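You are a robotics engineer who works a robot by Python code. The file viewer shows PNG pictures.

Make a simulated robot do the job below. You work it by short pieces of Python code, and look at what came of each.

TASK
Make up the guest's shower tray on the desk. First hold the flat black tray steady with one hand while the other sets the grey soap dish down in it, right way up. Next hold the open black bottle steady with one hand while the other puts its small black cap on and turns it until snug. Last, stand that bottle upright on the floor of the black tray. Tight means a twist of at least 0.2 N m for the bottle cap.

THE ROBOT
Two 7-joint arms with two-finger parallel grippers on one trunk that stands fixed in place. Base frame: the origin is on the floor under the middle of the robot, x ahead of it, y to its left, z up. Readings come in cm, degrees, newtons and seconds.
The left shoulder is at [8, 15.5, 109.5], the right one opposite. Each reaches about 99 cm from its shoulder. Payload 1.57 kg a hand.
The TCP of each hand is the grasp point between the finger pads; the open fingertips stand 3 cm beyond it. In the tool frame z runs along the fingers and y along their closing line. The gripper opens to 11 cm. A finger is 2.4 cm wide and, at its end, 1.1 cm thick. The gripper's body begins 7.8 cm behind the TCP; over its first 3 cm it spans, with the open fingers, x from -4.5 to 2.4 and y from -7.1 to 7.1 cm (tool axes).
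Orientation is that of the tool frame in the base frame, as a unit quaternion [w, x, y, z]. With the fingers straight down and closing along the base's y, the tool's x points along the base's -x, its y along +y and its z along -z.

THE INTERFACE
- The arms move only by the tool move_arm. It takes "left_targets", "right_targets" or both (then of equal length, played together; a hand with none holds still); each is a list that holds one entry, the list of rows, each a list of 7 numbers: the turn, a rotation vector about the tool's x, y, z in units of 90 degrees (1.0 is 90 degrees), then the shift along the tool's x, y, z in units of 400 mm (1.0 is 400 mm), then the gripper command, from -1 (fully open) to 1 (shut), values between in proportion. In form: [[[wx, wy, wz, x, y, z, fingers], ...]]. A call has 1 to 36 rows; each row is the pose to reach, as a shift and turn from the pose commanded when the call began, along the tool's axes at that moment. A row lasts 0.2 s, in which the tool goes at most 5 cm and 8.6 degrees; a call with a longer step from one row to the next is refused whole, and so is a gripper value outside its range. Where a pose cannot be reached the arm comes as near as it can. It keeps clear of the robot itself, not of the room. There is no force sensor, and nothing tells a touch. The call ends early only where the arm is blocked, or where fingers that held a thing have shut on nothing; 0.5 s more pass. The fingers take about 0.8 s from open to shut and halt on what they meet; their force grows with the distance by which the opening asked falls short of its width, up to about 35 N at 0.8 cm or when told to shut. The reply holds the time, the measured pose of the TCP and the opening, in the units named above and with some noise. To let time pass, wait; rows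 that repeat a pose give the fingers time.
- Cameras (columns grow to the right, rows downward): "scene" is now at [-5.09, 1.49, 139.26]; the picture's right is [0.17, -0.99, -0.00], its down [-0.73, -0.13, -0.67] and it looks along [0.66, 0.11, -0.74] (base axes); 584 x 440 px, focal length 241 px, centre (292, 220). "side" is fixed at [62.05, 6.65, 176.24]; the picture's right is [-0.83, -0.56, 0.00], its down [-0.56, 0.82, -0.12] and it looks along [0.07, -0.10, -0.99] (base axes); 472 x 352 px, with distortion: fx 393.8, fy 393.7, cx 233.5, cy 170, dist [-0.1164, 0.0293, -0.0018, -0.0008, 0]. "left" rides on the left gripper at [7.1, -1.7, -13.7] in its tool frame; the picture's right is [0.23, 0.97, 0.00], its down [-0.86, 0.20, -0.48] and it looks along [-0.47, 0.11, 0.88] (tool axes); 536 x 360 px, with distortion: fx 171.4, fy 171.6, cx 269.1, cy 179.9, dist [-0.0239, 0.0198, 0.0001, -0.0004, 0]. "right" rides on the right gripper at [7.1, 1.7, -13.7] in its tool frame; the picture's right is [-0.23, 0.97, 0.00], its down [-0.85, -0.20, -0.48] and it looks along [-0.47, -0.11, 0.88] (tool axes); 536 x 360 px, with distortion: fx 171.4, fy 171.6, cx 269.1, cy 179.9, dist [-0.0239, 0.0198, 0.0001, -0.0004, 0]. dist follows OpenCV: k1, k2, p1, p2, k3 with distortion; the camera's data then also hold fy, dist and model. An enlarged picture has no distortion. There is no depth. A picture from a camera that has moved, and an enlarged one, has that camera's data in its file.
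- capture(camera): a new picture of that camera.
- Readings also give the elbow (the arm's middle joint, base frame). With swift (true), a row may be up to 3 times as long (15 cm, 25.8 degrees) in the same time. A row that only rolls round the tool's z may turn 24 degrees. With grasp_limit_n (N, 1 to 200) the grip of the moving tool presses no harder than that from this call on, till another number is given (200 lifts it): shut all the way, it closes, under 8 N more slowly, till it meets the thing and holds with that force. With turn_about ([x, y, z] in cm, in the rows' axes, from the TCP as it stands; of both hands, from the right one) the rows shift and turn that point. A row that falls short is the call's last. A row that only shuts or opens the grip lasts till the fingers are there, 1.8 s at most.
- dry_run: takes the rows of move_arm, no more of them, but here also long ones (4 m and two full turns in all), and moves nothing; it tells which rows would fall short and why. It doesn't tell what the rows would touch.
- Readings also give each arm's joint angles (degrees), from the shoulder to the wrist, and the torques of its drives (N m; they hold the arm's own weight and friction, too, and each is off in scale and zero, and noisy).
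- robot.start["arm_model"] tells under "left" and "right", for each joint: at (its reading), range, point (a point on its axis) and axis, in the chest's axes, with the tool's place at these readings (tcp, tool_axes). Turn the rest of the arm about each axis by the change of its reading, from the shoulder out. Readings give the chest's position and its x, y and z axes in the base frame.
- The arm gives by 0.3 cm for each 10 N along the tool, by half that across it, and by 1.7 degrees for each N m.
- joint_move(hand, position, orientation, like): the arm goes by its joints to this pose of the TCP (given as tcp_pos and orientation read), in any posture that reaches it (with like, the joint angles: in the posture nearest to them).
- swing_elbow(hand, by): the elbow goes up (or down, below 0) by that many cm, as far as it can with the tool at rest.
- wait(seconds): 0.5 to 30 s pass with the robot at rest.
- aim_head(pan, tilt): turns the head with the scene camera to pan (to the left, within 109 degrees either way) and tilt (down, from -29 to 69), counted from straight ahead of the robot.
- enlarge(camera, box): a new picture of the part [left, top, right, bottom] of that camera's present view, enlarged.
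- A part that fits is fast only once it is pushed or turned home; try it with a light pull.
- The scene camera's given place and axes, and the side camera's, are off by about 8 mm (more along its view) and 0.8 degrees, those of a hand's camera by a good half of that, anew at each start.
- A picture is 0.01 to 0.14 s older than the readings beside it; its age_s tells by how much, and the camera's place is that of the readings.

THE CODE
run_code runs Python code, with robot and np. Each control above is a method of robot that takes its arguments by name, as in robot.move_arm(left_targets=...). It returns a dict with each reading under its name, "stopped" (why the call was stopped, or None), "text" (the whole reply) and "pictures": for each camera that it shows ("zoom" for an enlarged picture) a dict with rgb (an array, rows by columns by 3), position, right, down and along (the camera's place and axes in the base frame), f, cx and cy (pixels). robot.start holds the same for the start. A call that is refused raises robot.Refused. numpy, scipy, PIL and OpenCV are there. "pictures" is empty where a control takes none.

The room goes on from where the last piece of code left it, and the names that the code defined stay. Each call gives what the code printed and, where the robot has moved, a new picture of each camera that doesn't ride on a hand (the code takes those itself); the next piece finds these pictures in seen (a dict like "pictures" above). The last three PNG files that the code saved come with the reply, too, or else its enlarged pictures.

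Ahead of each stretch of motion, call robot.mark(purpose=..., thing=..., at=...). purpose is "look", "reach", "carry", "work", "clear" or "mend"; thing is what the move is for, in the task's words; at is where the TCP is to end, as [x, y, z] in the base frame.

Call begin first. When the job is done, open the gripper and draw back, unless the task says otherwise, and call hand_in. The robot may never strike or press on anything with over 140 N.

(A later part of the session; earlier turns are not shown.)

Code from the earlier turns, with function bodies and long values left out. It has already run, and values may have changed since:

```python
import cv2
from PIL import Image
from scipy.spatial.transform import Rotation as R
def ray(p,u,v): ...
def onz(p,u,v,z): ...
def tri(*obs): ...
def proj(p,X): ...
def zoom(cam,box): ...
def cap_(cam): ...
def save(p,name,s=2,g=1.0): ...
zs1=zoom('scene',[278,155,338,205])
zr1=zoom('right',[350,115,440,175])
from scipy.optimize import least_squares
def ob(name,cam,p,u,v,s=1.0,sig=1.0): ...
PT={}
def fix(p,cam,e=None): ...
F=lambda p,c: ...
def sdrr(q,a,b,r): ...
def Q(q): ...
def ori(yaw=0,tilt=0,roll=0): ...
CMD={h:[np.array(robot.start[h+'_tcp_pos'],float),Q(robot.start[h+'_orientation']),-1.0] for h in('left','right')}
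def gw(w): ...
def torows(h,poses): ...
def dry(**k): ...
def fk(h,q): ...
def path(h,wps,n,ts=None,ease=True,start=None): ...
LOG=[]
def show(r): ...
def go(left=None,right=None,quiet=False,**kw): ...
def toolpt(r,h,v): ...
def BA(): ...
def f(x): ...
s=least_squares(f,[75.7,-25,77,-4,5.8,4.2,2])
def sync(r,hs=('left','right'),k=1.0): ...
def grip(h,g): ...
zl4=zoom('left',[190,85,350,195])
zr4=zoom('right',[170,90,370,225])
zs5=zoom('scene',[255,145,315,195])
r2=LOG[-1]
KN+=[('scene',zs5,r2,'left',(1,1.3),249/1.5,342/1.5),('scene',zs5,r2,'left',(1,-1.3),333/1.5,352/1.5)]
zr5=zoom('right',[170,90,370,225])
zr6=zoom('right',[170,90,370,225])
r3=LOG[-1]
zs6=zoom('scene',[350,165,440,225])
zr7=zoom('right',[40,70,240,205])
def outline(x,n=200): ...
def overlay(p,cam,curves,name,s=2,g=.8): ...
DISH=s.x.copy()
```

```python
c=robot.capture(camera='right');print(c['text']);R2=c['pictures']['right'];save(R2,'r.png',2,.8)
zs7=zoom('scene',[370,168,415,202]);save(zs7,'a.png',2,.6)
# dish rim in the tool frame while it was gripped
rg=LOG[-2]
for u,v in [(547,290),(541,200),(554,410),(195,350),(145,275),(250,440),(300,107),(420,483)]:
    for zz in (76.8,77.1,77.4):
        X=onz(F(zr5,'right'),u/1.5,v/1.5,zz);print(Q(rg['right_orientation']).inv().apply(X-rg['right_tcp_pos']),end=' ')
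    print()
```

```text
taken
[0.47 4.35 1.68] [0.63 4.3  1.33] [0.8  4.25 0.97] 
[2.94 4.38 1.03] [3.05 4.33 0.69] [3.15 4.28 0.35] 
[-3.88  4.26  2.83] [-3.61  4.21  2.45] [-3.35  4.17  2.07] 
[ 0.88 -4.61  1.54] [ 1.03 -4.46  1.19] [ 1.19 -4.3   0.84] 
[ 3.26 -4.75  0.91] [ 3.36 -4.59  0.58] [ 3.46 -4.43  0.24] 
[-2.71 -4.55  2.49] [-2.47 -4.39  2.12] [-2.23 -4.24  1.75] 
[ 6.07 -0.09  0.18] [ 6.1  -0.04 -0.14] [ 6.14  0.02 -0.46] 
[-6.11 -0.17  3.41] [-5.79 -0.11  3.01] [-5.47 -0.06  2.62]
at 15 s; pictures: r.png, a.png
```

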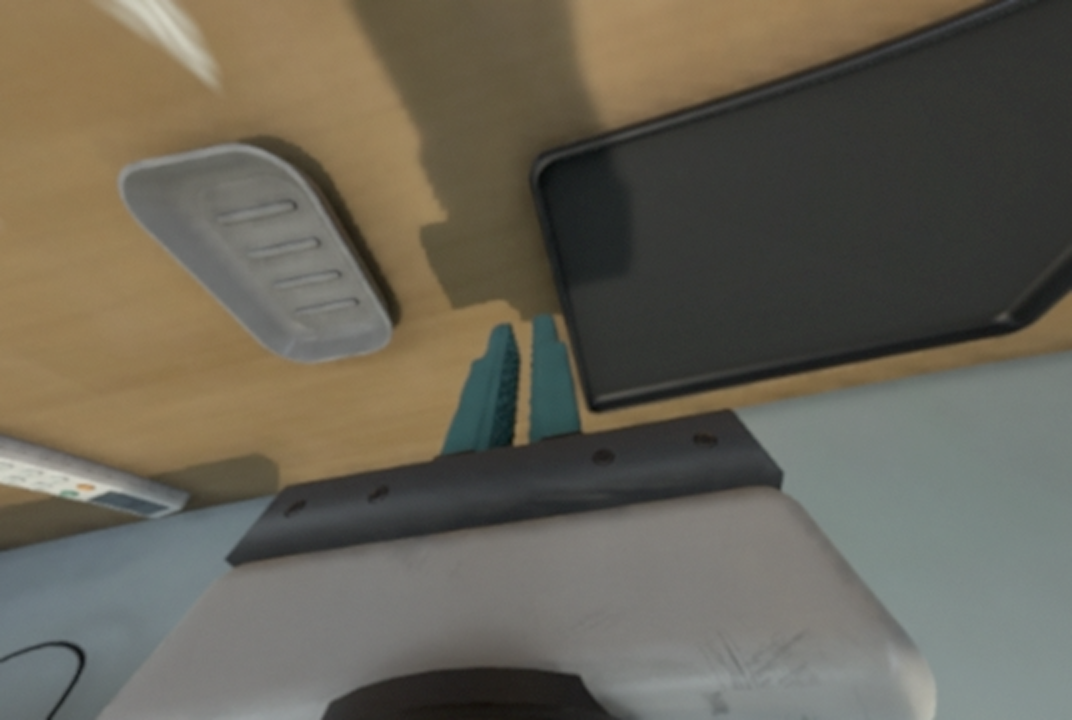

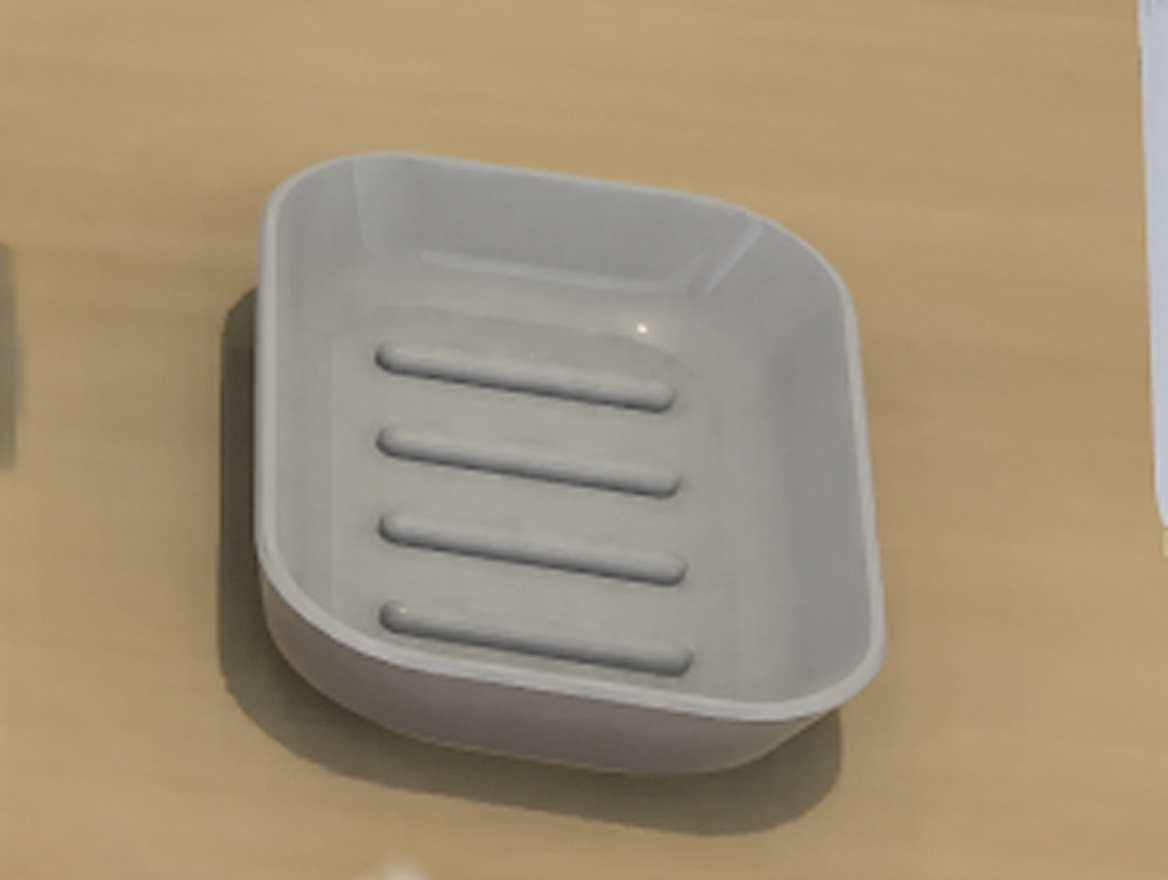

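```python
CMD['right'][2]=-1
robot.mark(purpose='mend',thing='grey soap dish, grip it again',at=[74.95,-23.82,78.45])
r=go(right=path('right',[([75.0,-22.6,83.2],ori(-4,15),-1),([74.6,-23.8,81.0],ori(-4.2,15),-1),([74.95,-23.82,78.45],ori(-4.2,15),-1)],15,ts=[12,16.5,20]),grasp_limit_n=200)
zr8=zoom('right',[170,90,370,225]);save(zr8,'b.png',1.5,.7)
if not r['stopped'] and r['right_gripper_width']>10.7:
    r=go(left=grip('left',1),right=grip('right',gw(8.0)),grasp_limit_n=200)
    zr9=zoom('right',[170,90,370,225]);save(zr9,'c.png',1.5,.7)
```

```text
t 18.1 stopped None
left [78.36, 23.86, 78.8] err [ 0.16 -0.02  0.1 ] rot err [-0.01 -0.27 -0.23] w 0.37 
  q [7.6, 66.7, -0.5, 58.4, -10.5, 48.6, -1.5] 
  tau [-3.81, -27.42, 0.97, -6.75, -0.05, 0.19, 0.14]
right [74.78, -23.86, 78.57] err [-0.17 -0.04  0.12] rot err [ 0.22  0.04 -0.3 ] w 10.95 
  q [5.6, 57.5, -4.6, 81.9, -10.0, 24.6, 3.8] 
  tau [-3.19, -24.27, 1.23, -4.36, -0.05, -0.34, -0.06]
t 18.9 stopped None
left [78.21, 23.82, 78.82] err [ 0.01 -0.06  0.12] rot err [-0.01 -0.27 -0.23] w 0.37 
  q [7.5, 66.5, -0.5, 58.7, -10.5, 48.4, -1.4] 
  tau [-3.6, -27.88, 1.24, -5.75, 0.01, -0.29, 0.16]
right [74.79, -23.88, 78.58] err [-0.16 -0.06  0.13] rot err [ 0.12  0.05 -0.17] w 8.91 
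  q [5.7, 57.5, -4.5, 81.8, -10.0, 24.6, 3.7] 
  tau [-3.58, -23.63, 1.23, -4.59, -0.06, -0.13, 0.01]
at 19 s; pictures: scene, side, b.png, c.png
```

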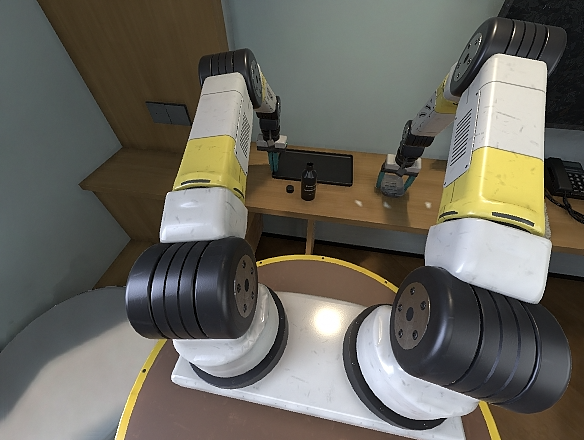

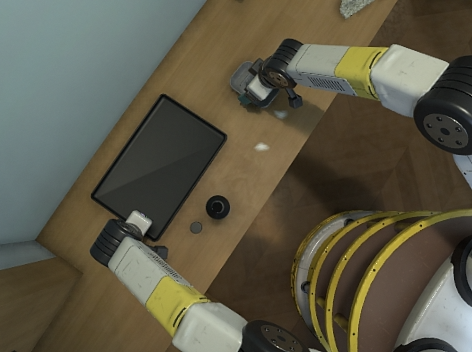

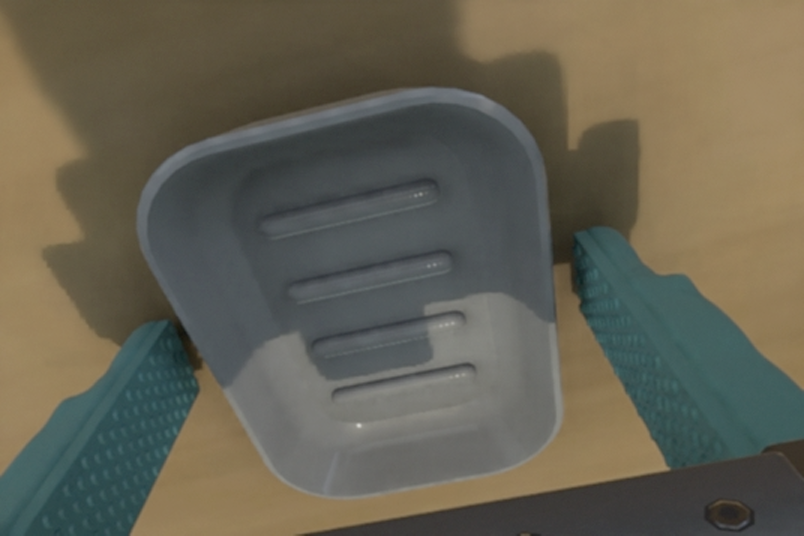

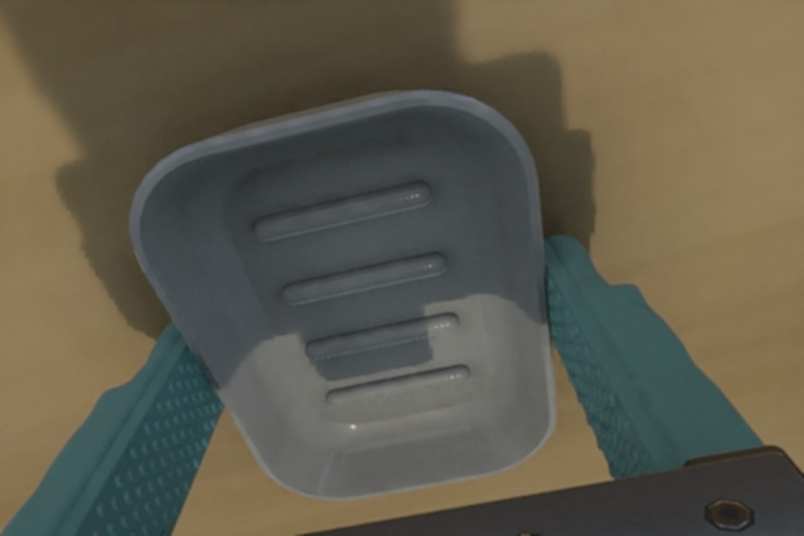

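```python
robot.mark(purpose='carry',thing='grey soap dish into the black tray',at=[83.3,-0.5,78.95])
r=go(right=path('right',[([74.95,-23.82,79.65],ori(-4.2,15),gw(8.0))],3))
zr10=zoom('right',[170,90,370,225]);save(zr10,'b.png',1.5,.7);save(zoom('scene',[365,160,425,205]),'a.png',1.5,.7)
```

```text
t 20.0 stopped None
left [78.22, 23.81, 78.82] err [ 0.02 -0.07  0.12] rot err [-0.   -0.39 -0.11] w 0.37 
  q [7.5, 66.5, -0.5, 58.8, -10.5, 48.3, -1.4] 
  tau [-3.93, -28.05, 1.05, -5.68, -0.03, -0.21, 0.16]
right [74.79, -23.87, 79.61] err [-0.16 -0.05 -0.04] rot err [ 0.24  0.16 -0.19] w 8.91 
  q [5.3, 56.3, -4.6, 82.1, -9.9, 25.6, 3.8] 
  tau [-3.37, -25.03, 1.58, -4.65, -0.04, -0.4, -0.06]
at 20 s; pictures: scene, side, b.png, a.png
```

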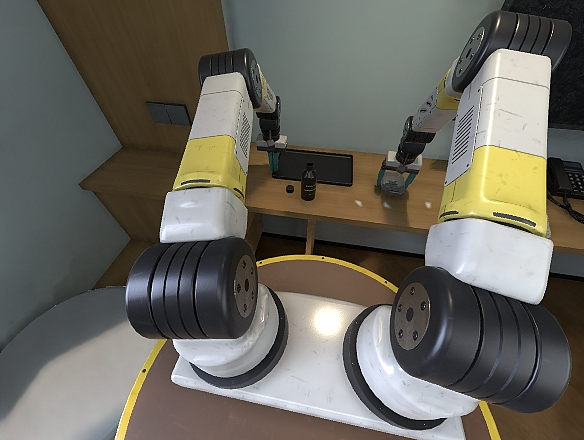

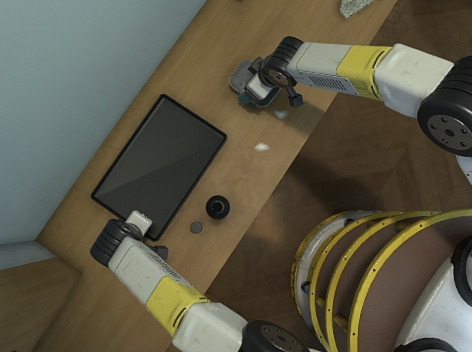

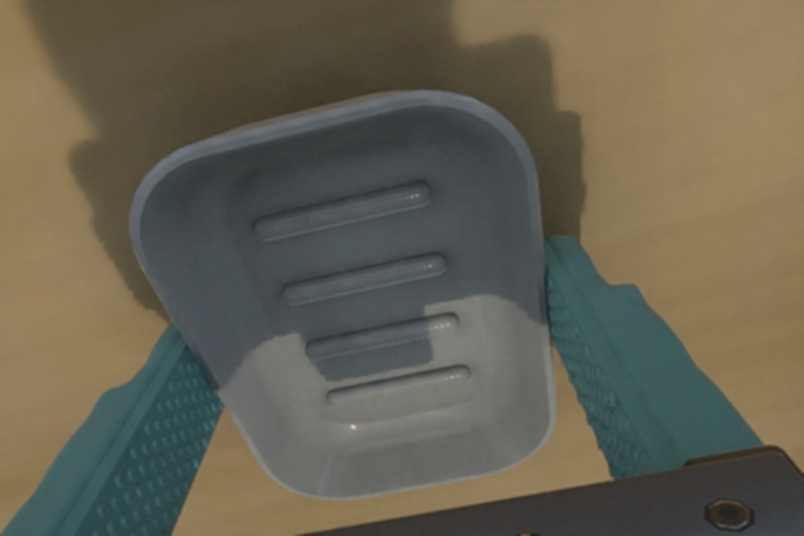

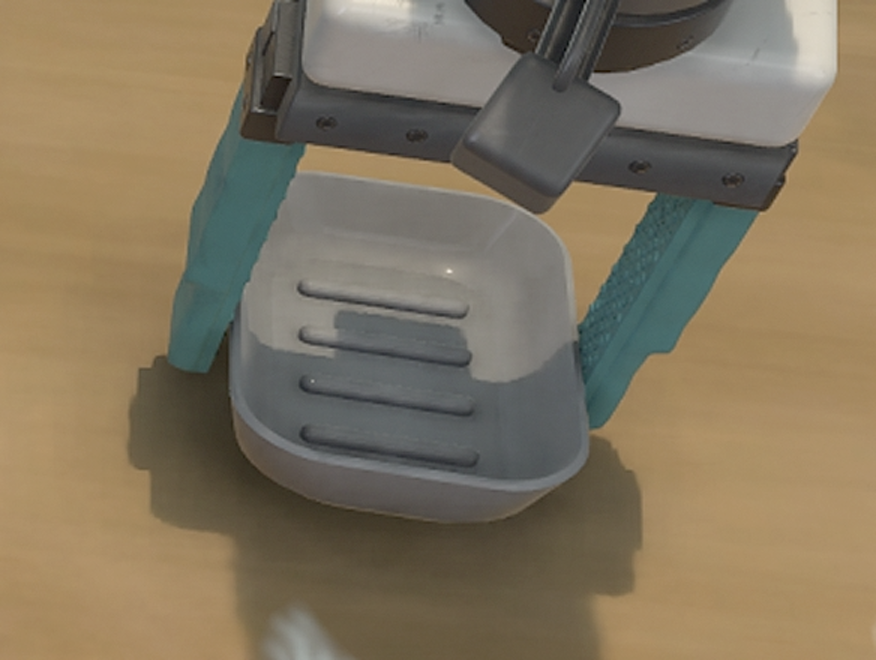

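```python
g=gw(8.0)
r=go(right=path('right',[([75.6,-22,81.9],ori(-4,15),g),([78.6,-14,83.2],ori(-2.5,15),g),([82.8,-1.8,82.3],ori(-.2,15),g),([83.3,-0.5,80.0],ori(0,15),g),([83.3,-0.5,78.92],ori(0,15),g)],19,ts=[3.5,10,19,23.5,27]))
zr11=zoom('right',[170,90,370,225]);save(zr11,'b.png',1.5,.7);save(zoom('scene',[300,135,375,195]),'c.png',1.5,.6)
```

```text
t 24.0 stopped None
left [78.26, 23.88, 78.8] err [0.06 0.   0.1 ] rot err [ 0.11 -0.5  -0.12] w 0.37 
  q [7.6, 66.4, -0.5, 58.9, -10.5, 48.1, -1.5] 
  tau [-3.7, -26.67, 0.94, -5.9, 0.04, 0.0, 0.26]
right [83.27, -0.29, 78.97] err [-0.03  0.21  0.05] rot err [ 0.24 -0.06  0.08] w 8.91 
  q [-14.0, 74.3, -6.5, 49.5, -8.6, 43.6, 17.4] 
  tau [-4.27, -28.13, 0.73, -5.58, -0.11, -0.4, 0.02]
at 24 s; pictures: scene, side, b.png, c.png
```

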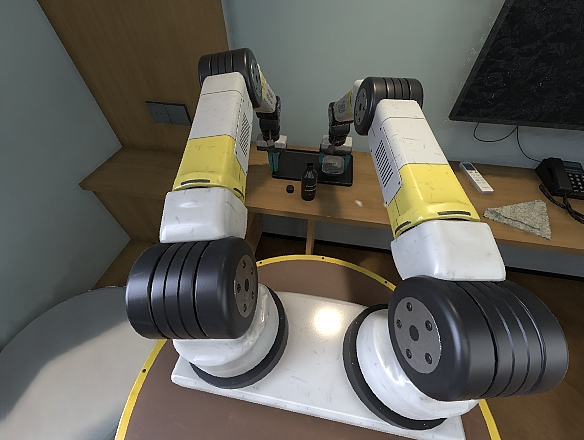

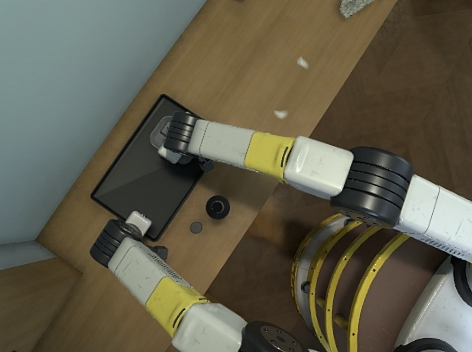

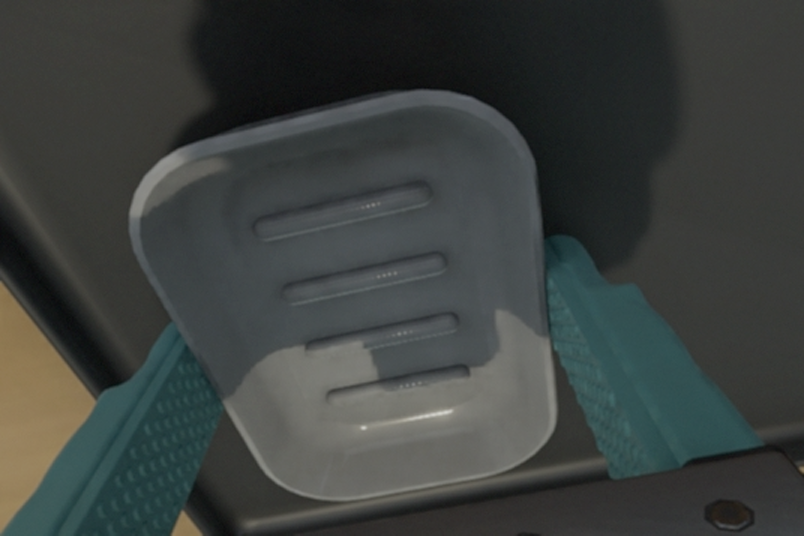

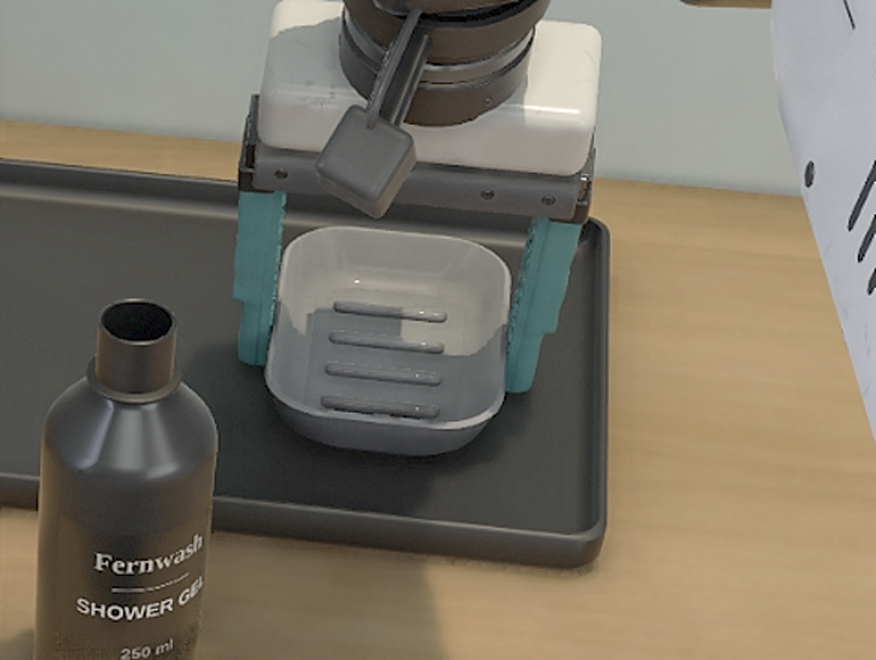

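```python
robot.mark(purpose='clear',thing='grey soap dish',at=[82.2,-0.5,83.3])
r=go(right=grip('right',-1))
zr12=zoom('right',[170,90,370,225])
if r['right_gripper_width']>10.5:
    r=go(right=path('right',[([82.2,-0.5,83.3],ori(0,15),-1)],4))
save(zr12,'b.png',1.5,.7);zs8=zoom('scene',[262,135,372,210]);
def circ(c,rad,n=40): t=np.linspace(0,2*np.pi,n,endpoint=False);return np.array(c)+np.stack([rad*np.cos(t),rad*np.sin(t),0*t],1)
B=PT['mouth'].copy();CP=PT['cap'].copy()
cs=[circ(B,1.22),circ([B[0],B[1],87.4],1.57),circ([B[0],B[1],84.6],2.8),circ([B[0],B[1],74.9],2.8),circ(CP,1.5),circ([CP[0],CP[1],74.7],1.5)]
overlay(zs1,'scene',cs,'a.png',2,.6);save(zs8,'c.png',1.5,.6)
```

```text
t 25.6 stopped None
left [78.26, 23.89, 78.79] err [0.06 0.01 0.09] rot err [ 0.11 -0.73 -0.12] w 0.37 
  q [7.6, 66.3, -0.5, 59.1, -10.5, 47.9, -1.4] 
  tau [-3.83, -27.4, 0.8, -5.19, -0.01, -0.18, 0.21]
right [83.2, -0.45, 78.87] err [-0.1   0.05 -0.05] rot err [0.24 0.07 0.08] w 10.97 
  q [-13.9, 74.3, -6.5, 49.5, -8.6, 43.6, 17.3] 
  tau [-4.32, -27.17, 0.74, -5.5, -0.08, -0.28, 0.0]
t 26.9 stopped None
left [78.27, 23.89, 78.79] err [0.07 0.01 0.09] rot err [ 0.11 -0.84 -0.12] w 0.37 
  q [7.6, 66.3, -0.5, 59.2, -10.5, 47.7, -1.4] 
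  tau [-3.97, -26.77, 1.05, -5.75, -0.06, 0.19, 0.21]
right [82.1, -0.57, 83.16] err [-0.1  -0.07 -0.14] rot err [ 0.24 -0.06  0.08] w 10.97 
  q [-15.1, 67.9, -6.8, 56.0, -8.7, 43.6, 17.7] 
  tau [-3.56, -26.15, 0.81, -5.28, -0.04, -0.28, -0.07]
at 27 s; pictures: scene, side, b.png, a.png, c.png
```

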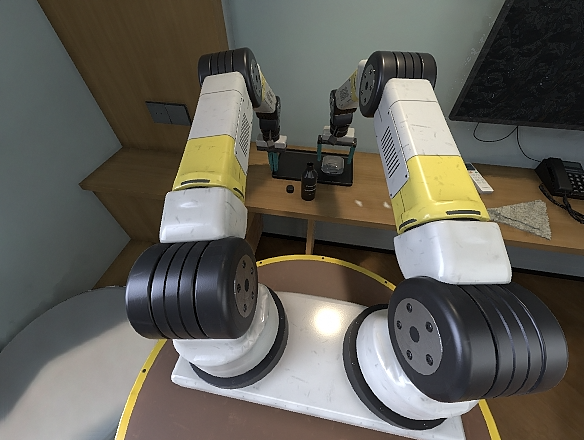

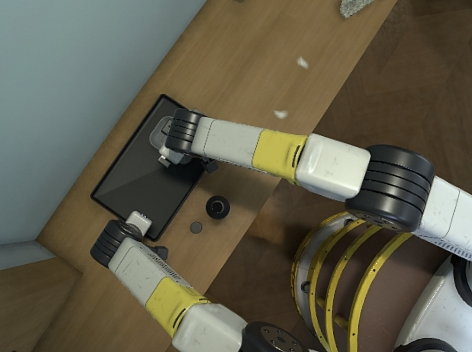

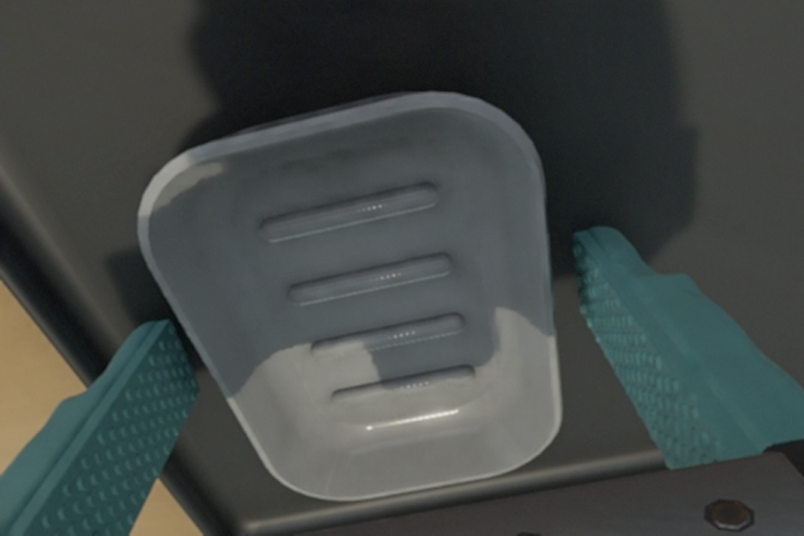

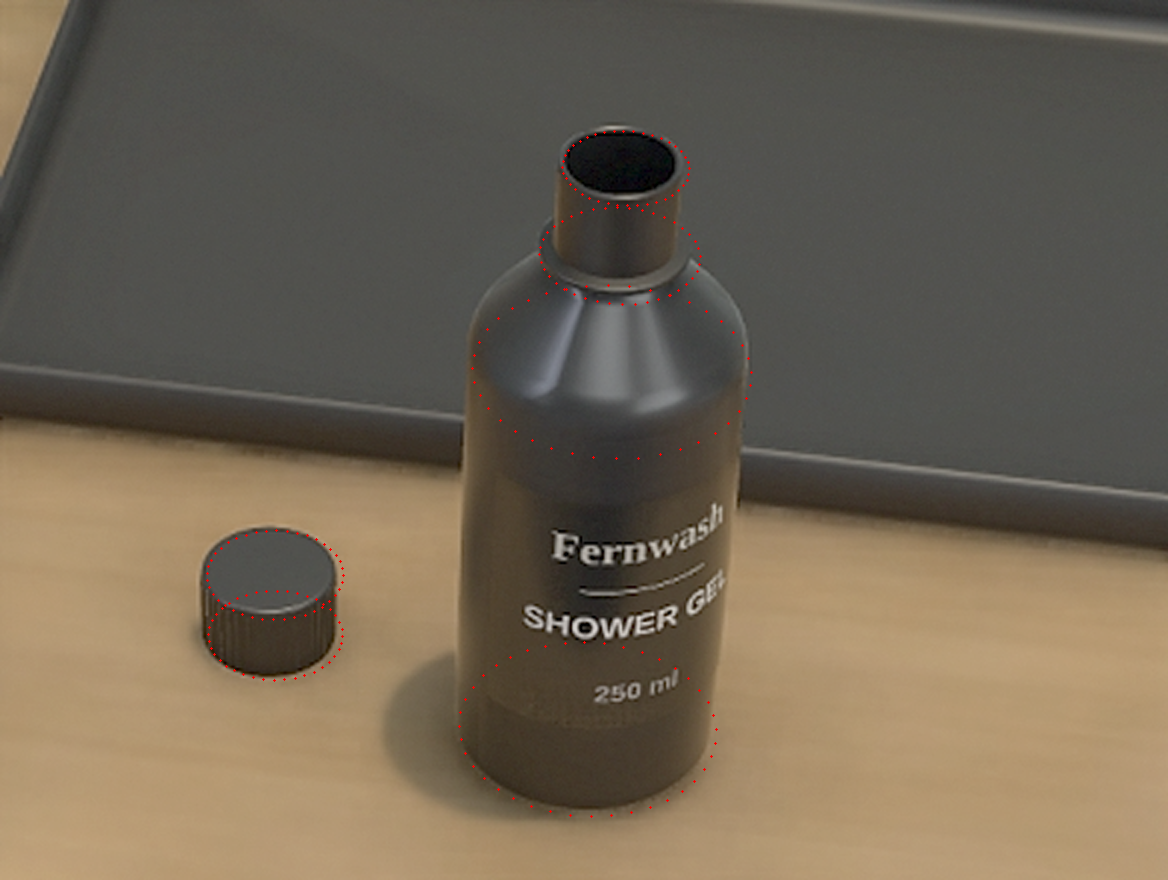

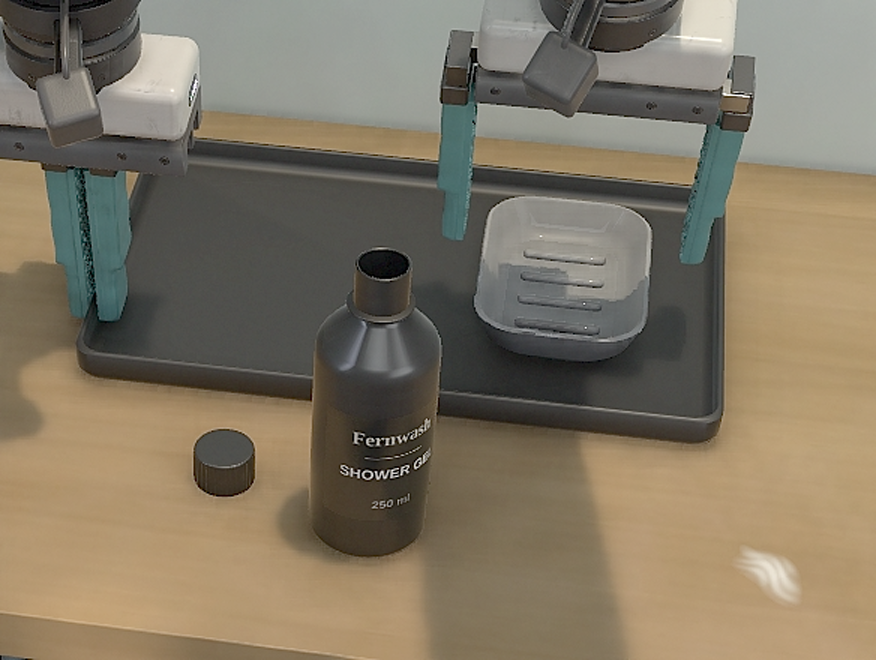

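```python
from scipy.spatial import cKDTree
def boxp(x,y,z,d=.7):
    g=[np.linspace(a,b,max(2,int(abs(b-a)/d)+1)) for a,b in(x,y,z)];return np.stack(np.meshgrid(*g),-1).reshape(-1,3)
def hand(h,pose):
    p,r,g=pose;w=(1-g)*11/4;cy=-1.7 if h=='left' else 1.7
    P=[boxp((-1.2,1.2),(s*w,s*(w+1.1)),(0,3)) for s in(1,-1)]+[boxp((-1.2,1.2),(s*w,s*(w+1.6)),(-10,0)) for s in(1,-1)]
    P+=[boxp((-2.6,2.6),(-5.7,5.7),(-13.5,-7.8),1),boxp((-5,-2.6),(-3,3),(-14,-9),1),boxp((6,10),(cy-2,cy+2),(-17.5,-12.8),1),boxp((-4,4),(-4,4),(-28,-13.5),1.5)]
    return r.apply(np.vstack(P))+p
def dbottle(P,b=None):
    b=B if b is None else b
    rad=np.interp(P[:,2]-(b[2]-89.45),[74.7,85.2,87.4,87.6,89.5],[2.8,2.8,1.6,1.25,1.25]);dr=np.linalg.norm(P[:,:2]-b[:2],axis=1)-rad;dz=P[:,2]-b[2]
    return np.where(dz>0,np.hypot(np.maximum(dr,0),dz),dr).min()
def check(lp,rp):
    n=max(len(lp or[]),len(rp or[]));lp=lp or [CMD['left']]*n;rp=rp or [CMD['right']]*n;pl,pr=CMD['left'],CMD['right']
    for a,b in zip(lp,rp):
        A,Bb=hand('left',a),hand('right',b)
        print(np.array(a[0]),np.array(b[0]),'bottle %.1f %.1f  minz %.1f %.1f  hands %.1f  step %.1f %.1f'%(dbottle(A),dbottle(Bb),A[:,2].min(),Bb[:,2].min(),cKDTree(A).query(Bb)[0].min(),np.degrees((pl[1].inv()*a[1]).magnitude()),np.degrees((pr[1].inv()*b[1]).magnitude())));pl,pr=a,b
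RG=ori(58,65);hd=np.array([np.cos(np.radians(58)),np.sin(np.radians(58)),0])
PG=np.array([B[0],B[1],80.8])-0.5*hd;PRE=PG-8.5*RG.apply([0,0,1]);print(PG,PRE)
lp=path('left',[([77.6,23.7,82],ori(4,4),gw(3.5)),([72,19.5,85],ori(55,1),gw(5.5)),([67.25,14.96,83.5],ori(102,0),gw(5.5))],19,ts=[2.3,9,16],ease=.5,start=(CMD['left'][0],CMD['left'][1],gw(3)))
rp=path('right',[([75,-7,86],ori(14,27),-1),([64.5,-7.5,86.5],ori(38,48),-1),(PRE,RG,-1)],19,ts=[1,2.1,3.2],ease=.7)
check(lp,rp);dry(left=lp,right=rp);
```

```text
[64.97  7.25 80.8 ] [60.89  0.71 84.39]
[78.12 23.87 79.61] [81.7  -1.26 83.61] bottle 11.4 6.4  minz 76.5 80.4  hands 12.4  step 1.0 1.5
[77.99 23.83 80.54] [81.11 -2.1  83.94] bottle 11.4 7.0  minz 77.5 80.7  hands 13.2  step 1.0 1.7
[77.8  23.77 81.43] [80.39 -3.07 84.32] bottle 11.4 7.9  minz 78.3 81.1  hands 14.2  step 1.1 2.0
[77.54 23.68 82.11] [79.47 -4.17 84.76] bottle 11.3 9.2  minz 79.0 81.5  hands 15.2  step 2.1 2.5
[77.12 23.45 82.69] [78.31 -5.33 85.23] bottle 10.5 9.6  minz 79.6 82.0  hands 15.8  step 6.2 3.0
[76.45 23.02 83.3 ] [76.87 -6.37 85.68] bottle 9.7 9.0  minz 80.2 82.4  hands 16.2  step 7.0 3.5
[75.56 22.36 83.89] [75.15 -6.98 85.99] bottle 9.0 8.1  minz 80.8 82.8  hands 15.6  step 7.7 4.0
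[74.5  21.54 84.41] [72.93 -7.17 86.16] bottle 8.6 7.0  minz 81.3 82.9  hands 14.5  step 8.3 6.7
[73.37 20.64 84.79] [70.17 -7.33 86.32] bottle 8.5 6.3  minz 81.7 83.1  hands 14.3  step 8.7 7.3
[72.33 19.78 84.98] [67.4  -7.44 86.43] bottle 8.5 5.3  minz 82.0 83.3  hands 15.0  step 8.8 7.4
[71.47 19.04 84.99] [65.22 -7.49 86.49] bottle 8.3 5.4  minz 82.0 83.5  hands 15.9  step 8.0 7.3
[70.67 18.34 84.94] [63.93 -7.37 86.47] bottle 8.1 6.0  minz 81.9 83.6  hands 16.0  step 7.3 6.2
[69.96 17.69 84.84] [62.92 -6.49 86.25] bottle 7.0 6.0  minz 81.8 83.4  hands 15.6  step 6.8 5.2
[69.33 17.09 84.69] [62.14 -5.17 85.93] bottle 6.0 5.7  minz 81.7 83.2  hands 15.4  step 6.2 4.5
[68.78 16.56 84.49] [61.59 -3.75 85.56] bottle 5.1 5.2  minz 81.5 82.9  hands 14.0  step 5.5 3.8
[68.32 16.09 84.27] [61.24 -2.4  85.22] bottle 4.4 4.9  minz 81.3 82.6  hands 12.3  step 4.8 3.2
[67.92 15.68 84.03] [61.03 -1.23 84.91] bottle 3.8 4.7  minz 81.0 82.0  hands 10.9  step 4.2 2.6
[67.57 15.31 83.78] [60.93 -0.21 84.64] bottle 3.2 4.6  minz 80.8 81.3  hands 9.6  step 3.8 2.2
[67.25 14.96 83.5 ] [60.89  0.71 84.39] bottle 2.7 4.6  minz 80.5 80.7  hands 8.4  step 3.6 1.9
every row is in reach
at 27 s; pictures: scene, side
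```

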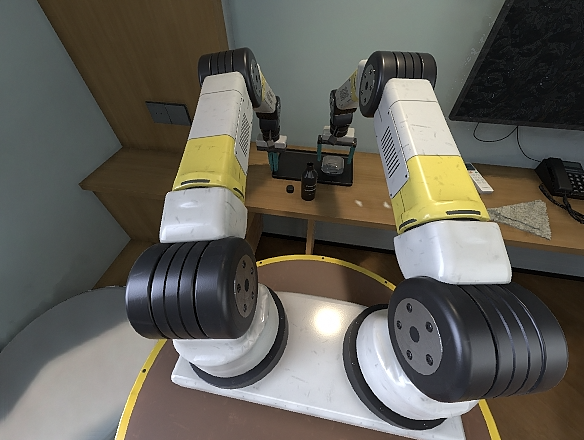

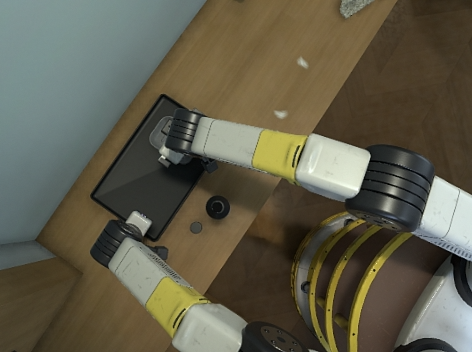

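```python
robot.mark(purpose='clear',thing='flat black tray',at=[78.2,23.88,78.7])
r=go(left=grip('left',gw(3)),quiet=True);print(r['left_gripper_width'])
lp=path('left',[([77.6,23.7,82],ori(4,4),gw(3.5)),([72,19.5,85],ori(55,1),gw(5.5)),([67.25,14.96,83.5],ori(102,0),gw(5.5))],20,ts=[2.3,9,16],ease=.5)
rp=path('right',[([75,-6.3,86],ori(14,27),-1),([64.5,-6.5,86.3],ori(38,48),-1),(PRE,RG,-1)],20,ts=[1,2.1,3.2],ease=.7)
if r['left_gripper_width']>2:
    robot.mark(purpose='reach',thing='small black cap (left hand) and open black bottle (right hand)',at=[67.25,14.96,78.15])
    r=go(left=lp,right=rp);r4=r
    L3=cap_('left');R3=cap_('right');save(L3,'l.png',2,.7);save(R3,'r.png',2,.7)
    zs9=zoom('scene',[265,135,355,210]);save(zs9,'c.png',2,.6)
```

```text
2.97
t 32.7 stopped None
left [67.35, 14.88, 83.54] err [ 0.1  -0.08  0.04] rot err [ 0.23  0.11 -0.02] w 5.46 
  q [-16.4, 53.4, -24.9, 87.7, 15.7, 42.3, 91.3] 
  tau [-3.23, -23.14, -2.24, -4.88, -0.04, -0.11, 0.15]
right [60.88, 0.74, 84.39] err [-0.01  0.03 -0.  ] rot err [-0.03  0.02  0.33] w 10.97 
  q [28.0, 57.4, 24.7, 120.9, -66.3, -36.7, -10.9] 
  tau [-2.99, -18.5, 4.58, -1.1, -0.12, -0.9, 0.0]
at 33 s; pictures: scene, side, l.png, r.png, c.png
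```

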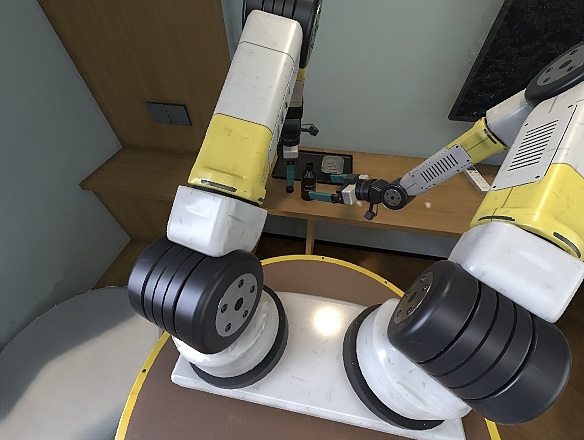

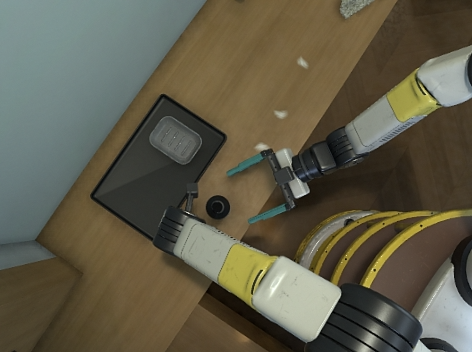

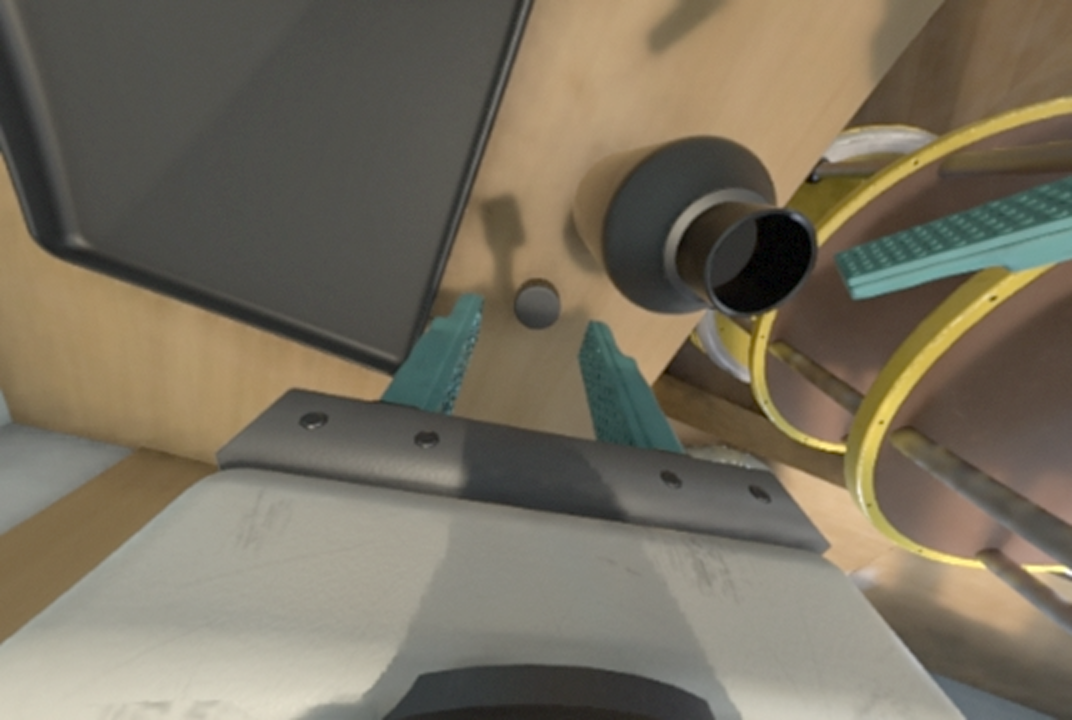

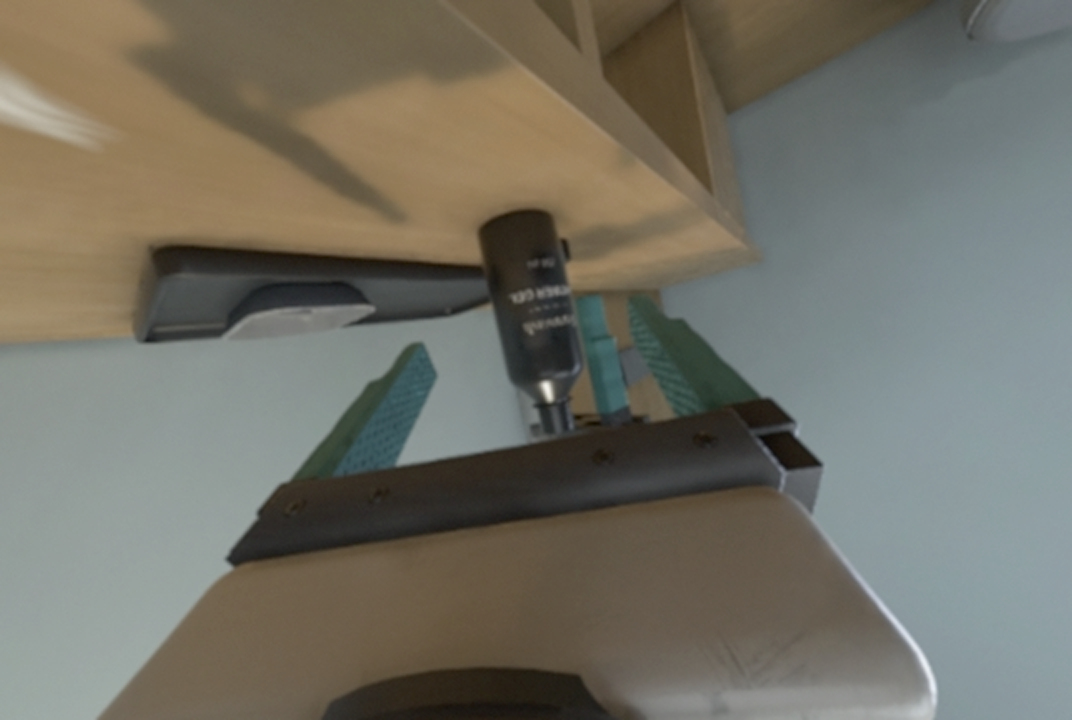

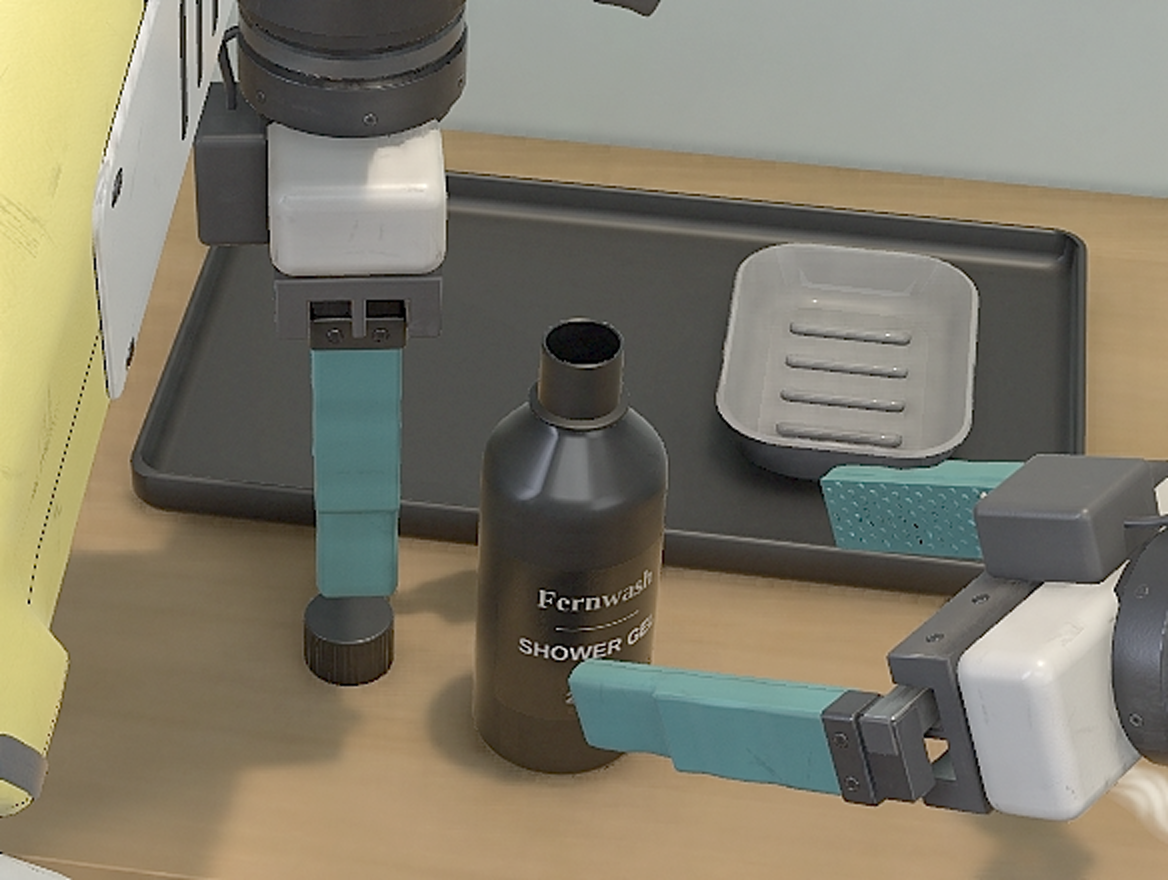

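```python
zl5=zoom('left',[220,118,320,185]);zl6=zoom('left',[290,60,450,170]);zr13=zoom('right',[170,95,370,228])
overlay(zl5,'left',cs[4:],'a.png',2,.7);overlay(zl6,'left',cs[:3],'b.png',2,.6);overlay(zr13,'right',cs,'c.png',2,.6)
```

```text
at 33 s; pictures: a.png, b.png, c.png
```

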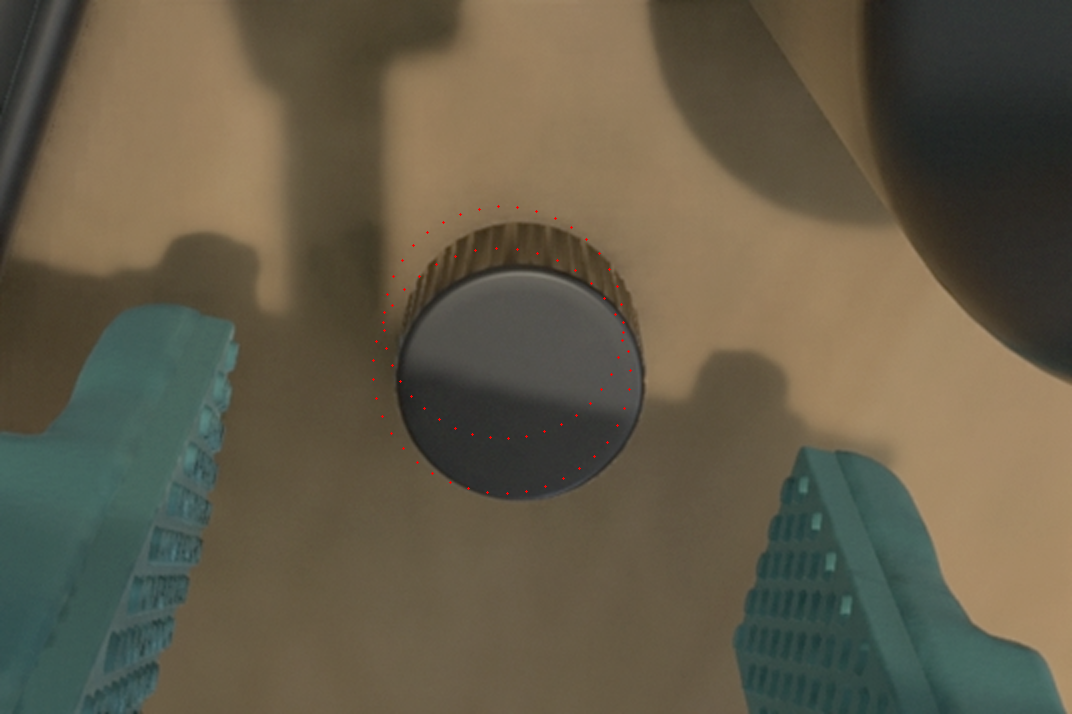

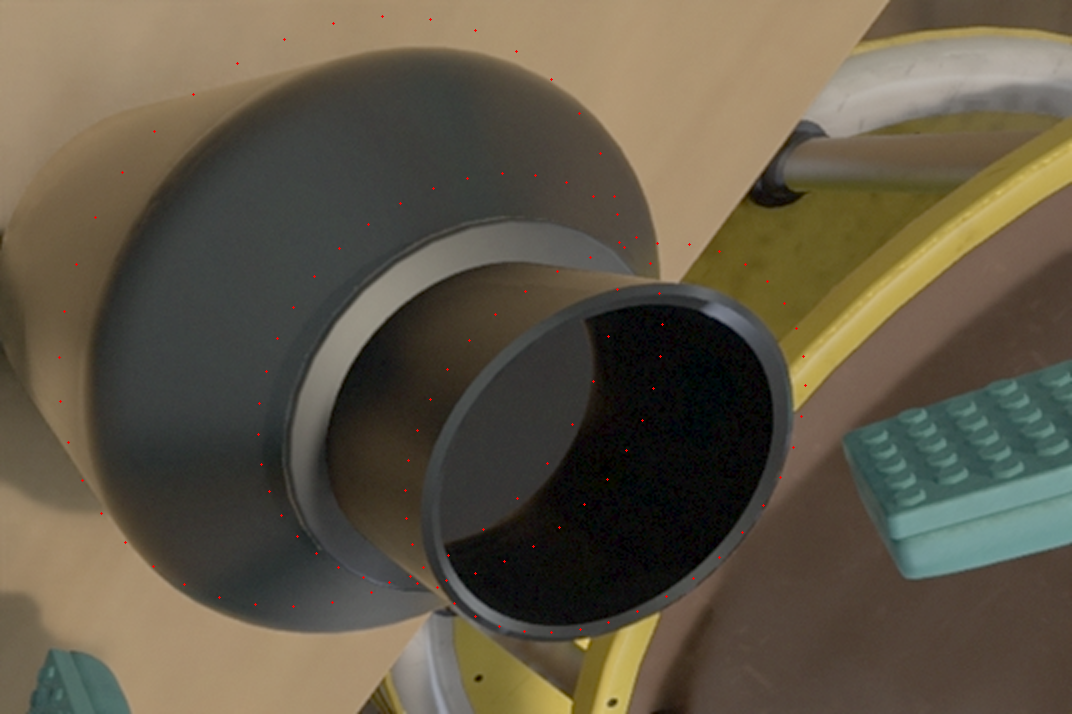

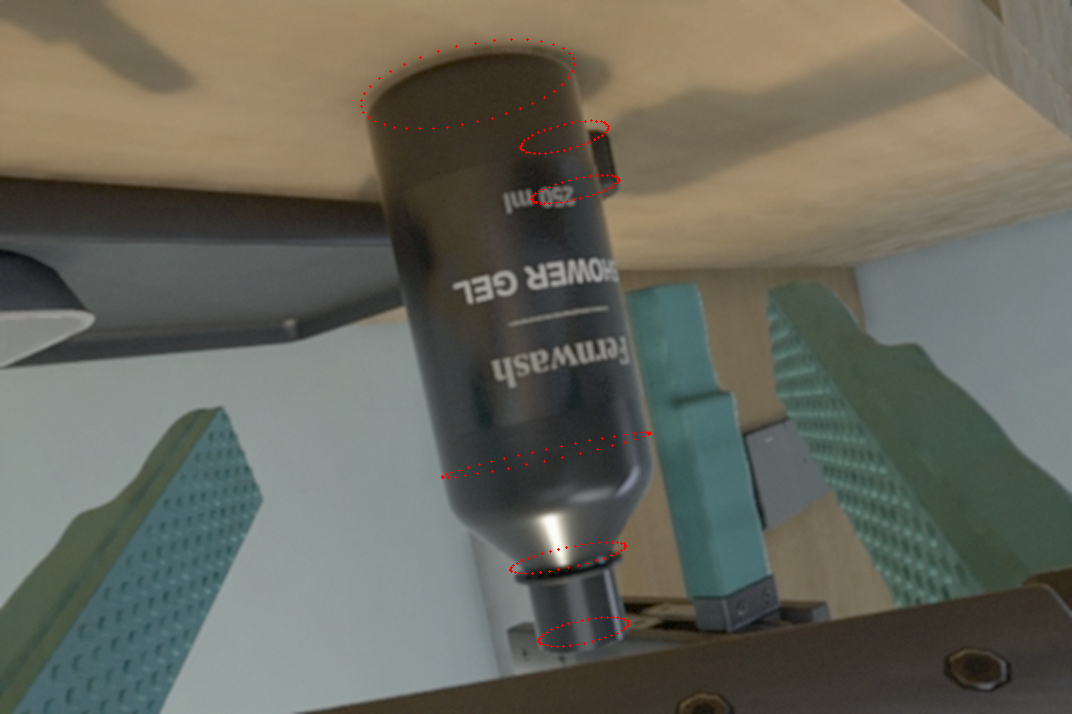

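```python
def circfit(p,cam,pts,z,s=2):
    X=np.array([onz(F(p,cam),u/s,v/s,z) for u,v in pts])[:,:2]
    q=least_squares(lambda c:np.linalg.norm(X-c[:2],axis=1)-c[2],[*X.mean(0),1]);return q.x,q.fun.std()
mp=[(670,281),(760,320),(793,420),(750,534),(660,612),(560,641),(460,612),(421,510),(460,400),(550,318)]
for zz in(89.45,89.7): print(circfit(zl6,'left',mp,zz))
c,_=circfit(zl6,'left',mp,89.6);ob('mouth','left',zl6,*proj(F(zl6,'left'),[c[0],c[1],89.6])[0])
ob('cap','left',zl5,521,383,2);ob('mouth','right',zr13,581,641,2)
ob('lnR','right',zr13,511,325,2);ob('lnR','scene',zs1,528,424,1.5);ob('lnL','right',zr13,607,309,2);ob('lnL','scene',zs1,436,443,1.5)
ob('lnR','right',zr1,265,231,1.5,2);ob('lnL','right',zr1,347,176,1.5,2)
ob('mouth','scene',zs9,583,342,2);ob('cap','scene',zs9,349,616,2)
KN+=[('left',zl5,r4,'left',(1,-2.73),235/2,322/2),('left',zl5,r4,'left',(1,2.73),803/2,447/2),('left',zl5,r4,'left',(-1,2.73),735/2,645/2),
('scene',zs9,r4,'right',(-1,-5.5),822/2,481/2),('scene',zs9,r4,'right',(1,-5.5),836/2,548/2)]
BA()
for zz in(PT['mouth'][2],): print(circfit(zl6,'left',mp,zz))
print(circfit(zl5,'left',[(397,385),(646,380),(520,500),(521,266),(433,465),(610,463)],PT['cap'][2]))
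print(proj(F(zl6,'left'),[toolpt(r4,'right',[1.06,5.5,3]),toolpt(r4,'right',[-1.06,5.5,3])])*2)
```

```text
(array([65.11,  7.78,  1.15]), np.float64(0.0066921875852531156))
(array([65.28,  7.79,  1.11]), np.float64(0.006460700837113178))
scene [-0.12 -0.35  2.23 -0.28 -0.1  -0.17] [0.17 0.17 0.08 0.1  0.1  0.1 ]
side [-0.36  0.59  0.41 -0.59  0.52  0.26] [0.33 0.33 0.19 0.19 0.19 0.12]
left [ 0.29 -0.04  0.33 -0.64  0.05  0.59] [0.04 0.05 0.07 0.13 0.12 0.1 ]
right [ 0.43 -0.51 -0.46 -0.02  0.3  -0.15] [0.05 0.06 0.07 0.13 0.12 0.1 ]
tip [1.1  2.95]
cap [67.12 14.98 76.71] [0.04 0.04 0.08]
fl [93.69 23.58 76.49] [0.15 0.12 0.11]
fr [93.68 -8.56 76.5 ] [0.15 0.11 0.11]
lnL [62.33  7.65 81.29] [0.06 0.06 0.07]
lnR [63.51  5.3  81.31] [0.07 0.05 0.06]
mouth [65.18  7.73 89.63] [0.04 0.03 0.06]
nl [73.64 23.59 76.51] [0.06 0.05 0.1 ]
nr [73.56 -8.48 76.49] [0.08 0.07 0.1 ]
rf+ [ 78.52 -22.18  75.57] [0.09 0.05 0.11]
rf- [ 78.22 -26.17  75.59] [0.09 0.06 0.12]
rn+ [ 72.35 -21.79  75.48] [0.07 0.05 0.11]
rn- [ 72.03 -25.69  75.58] [0.07 0.06 0.12]
sp1 [ 64.82 -11.48  74.87] [0.09 0.07 0.11]
sp2 [ 65.47 -21.72  74.87] [0.08 0.07 0.11]
sp3 [ 68.31 -36.94  74.88] [0.09 0.09 0.11]
rms 0.5645081765120216 known [ 1.96 -0.78 -0.83 -2.3   0.54 -1.15 -1.76  0.17 -0.21 -0.1   0.06 -0.26
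 -0.2   1.17  1.81  0.1   0.22 -0.1   3.21 -4.93  1.35  0.33 -0.72 -0.33
 -0.48  0.21 -0.12  0.55 -2.17 -0.12 -1.06  4.26 -2.38  2.44 -0.62  1.48
 -0.55 -0.09  0.35 -0.88]
out cap left [ 0.1  -2.13]
(array([65.13,  7.8 ,  1.15]), np.float64(0.006618753440011853))
(array([67.01, 15.04,  1.44]), np.float64(0.008075683127990006))
[[861.12 428.63]
 [905.78 506.35]]
at 33 s; pictures: none, as the robot has not moved
```

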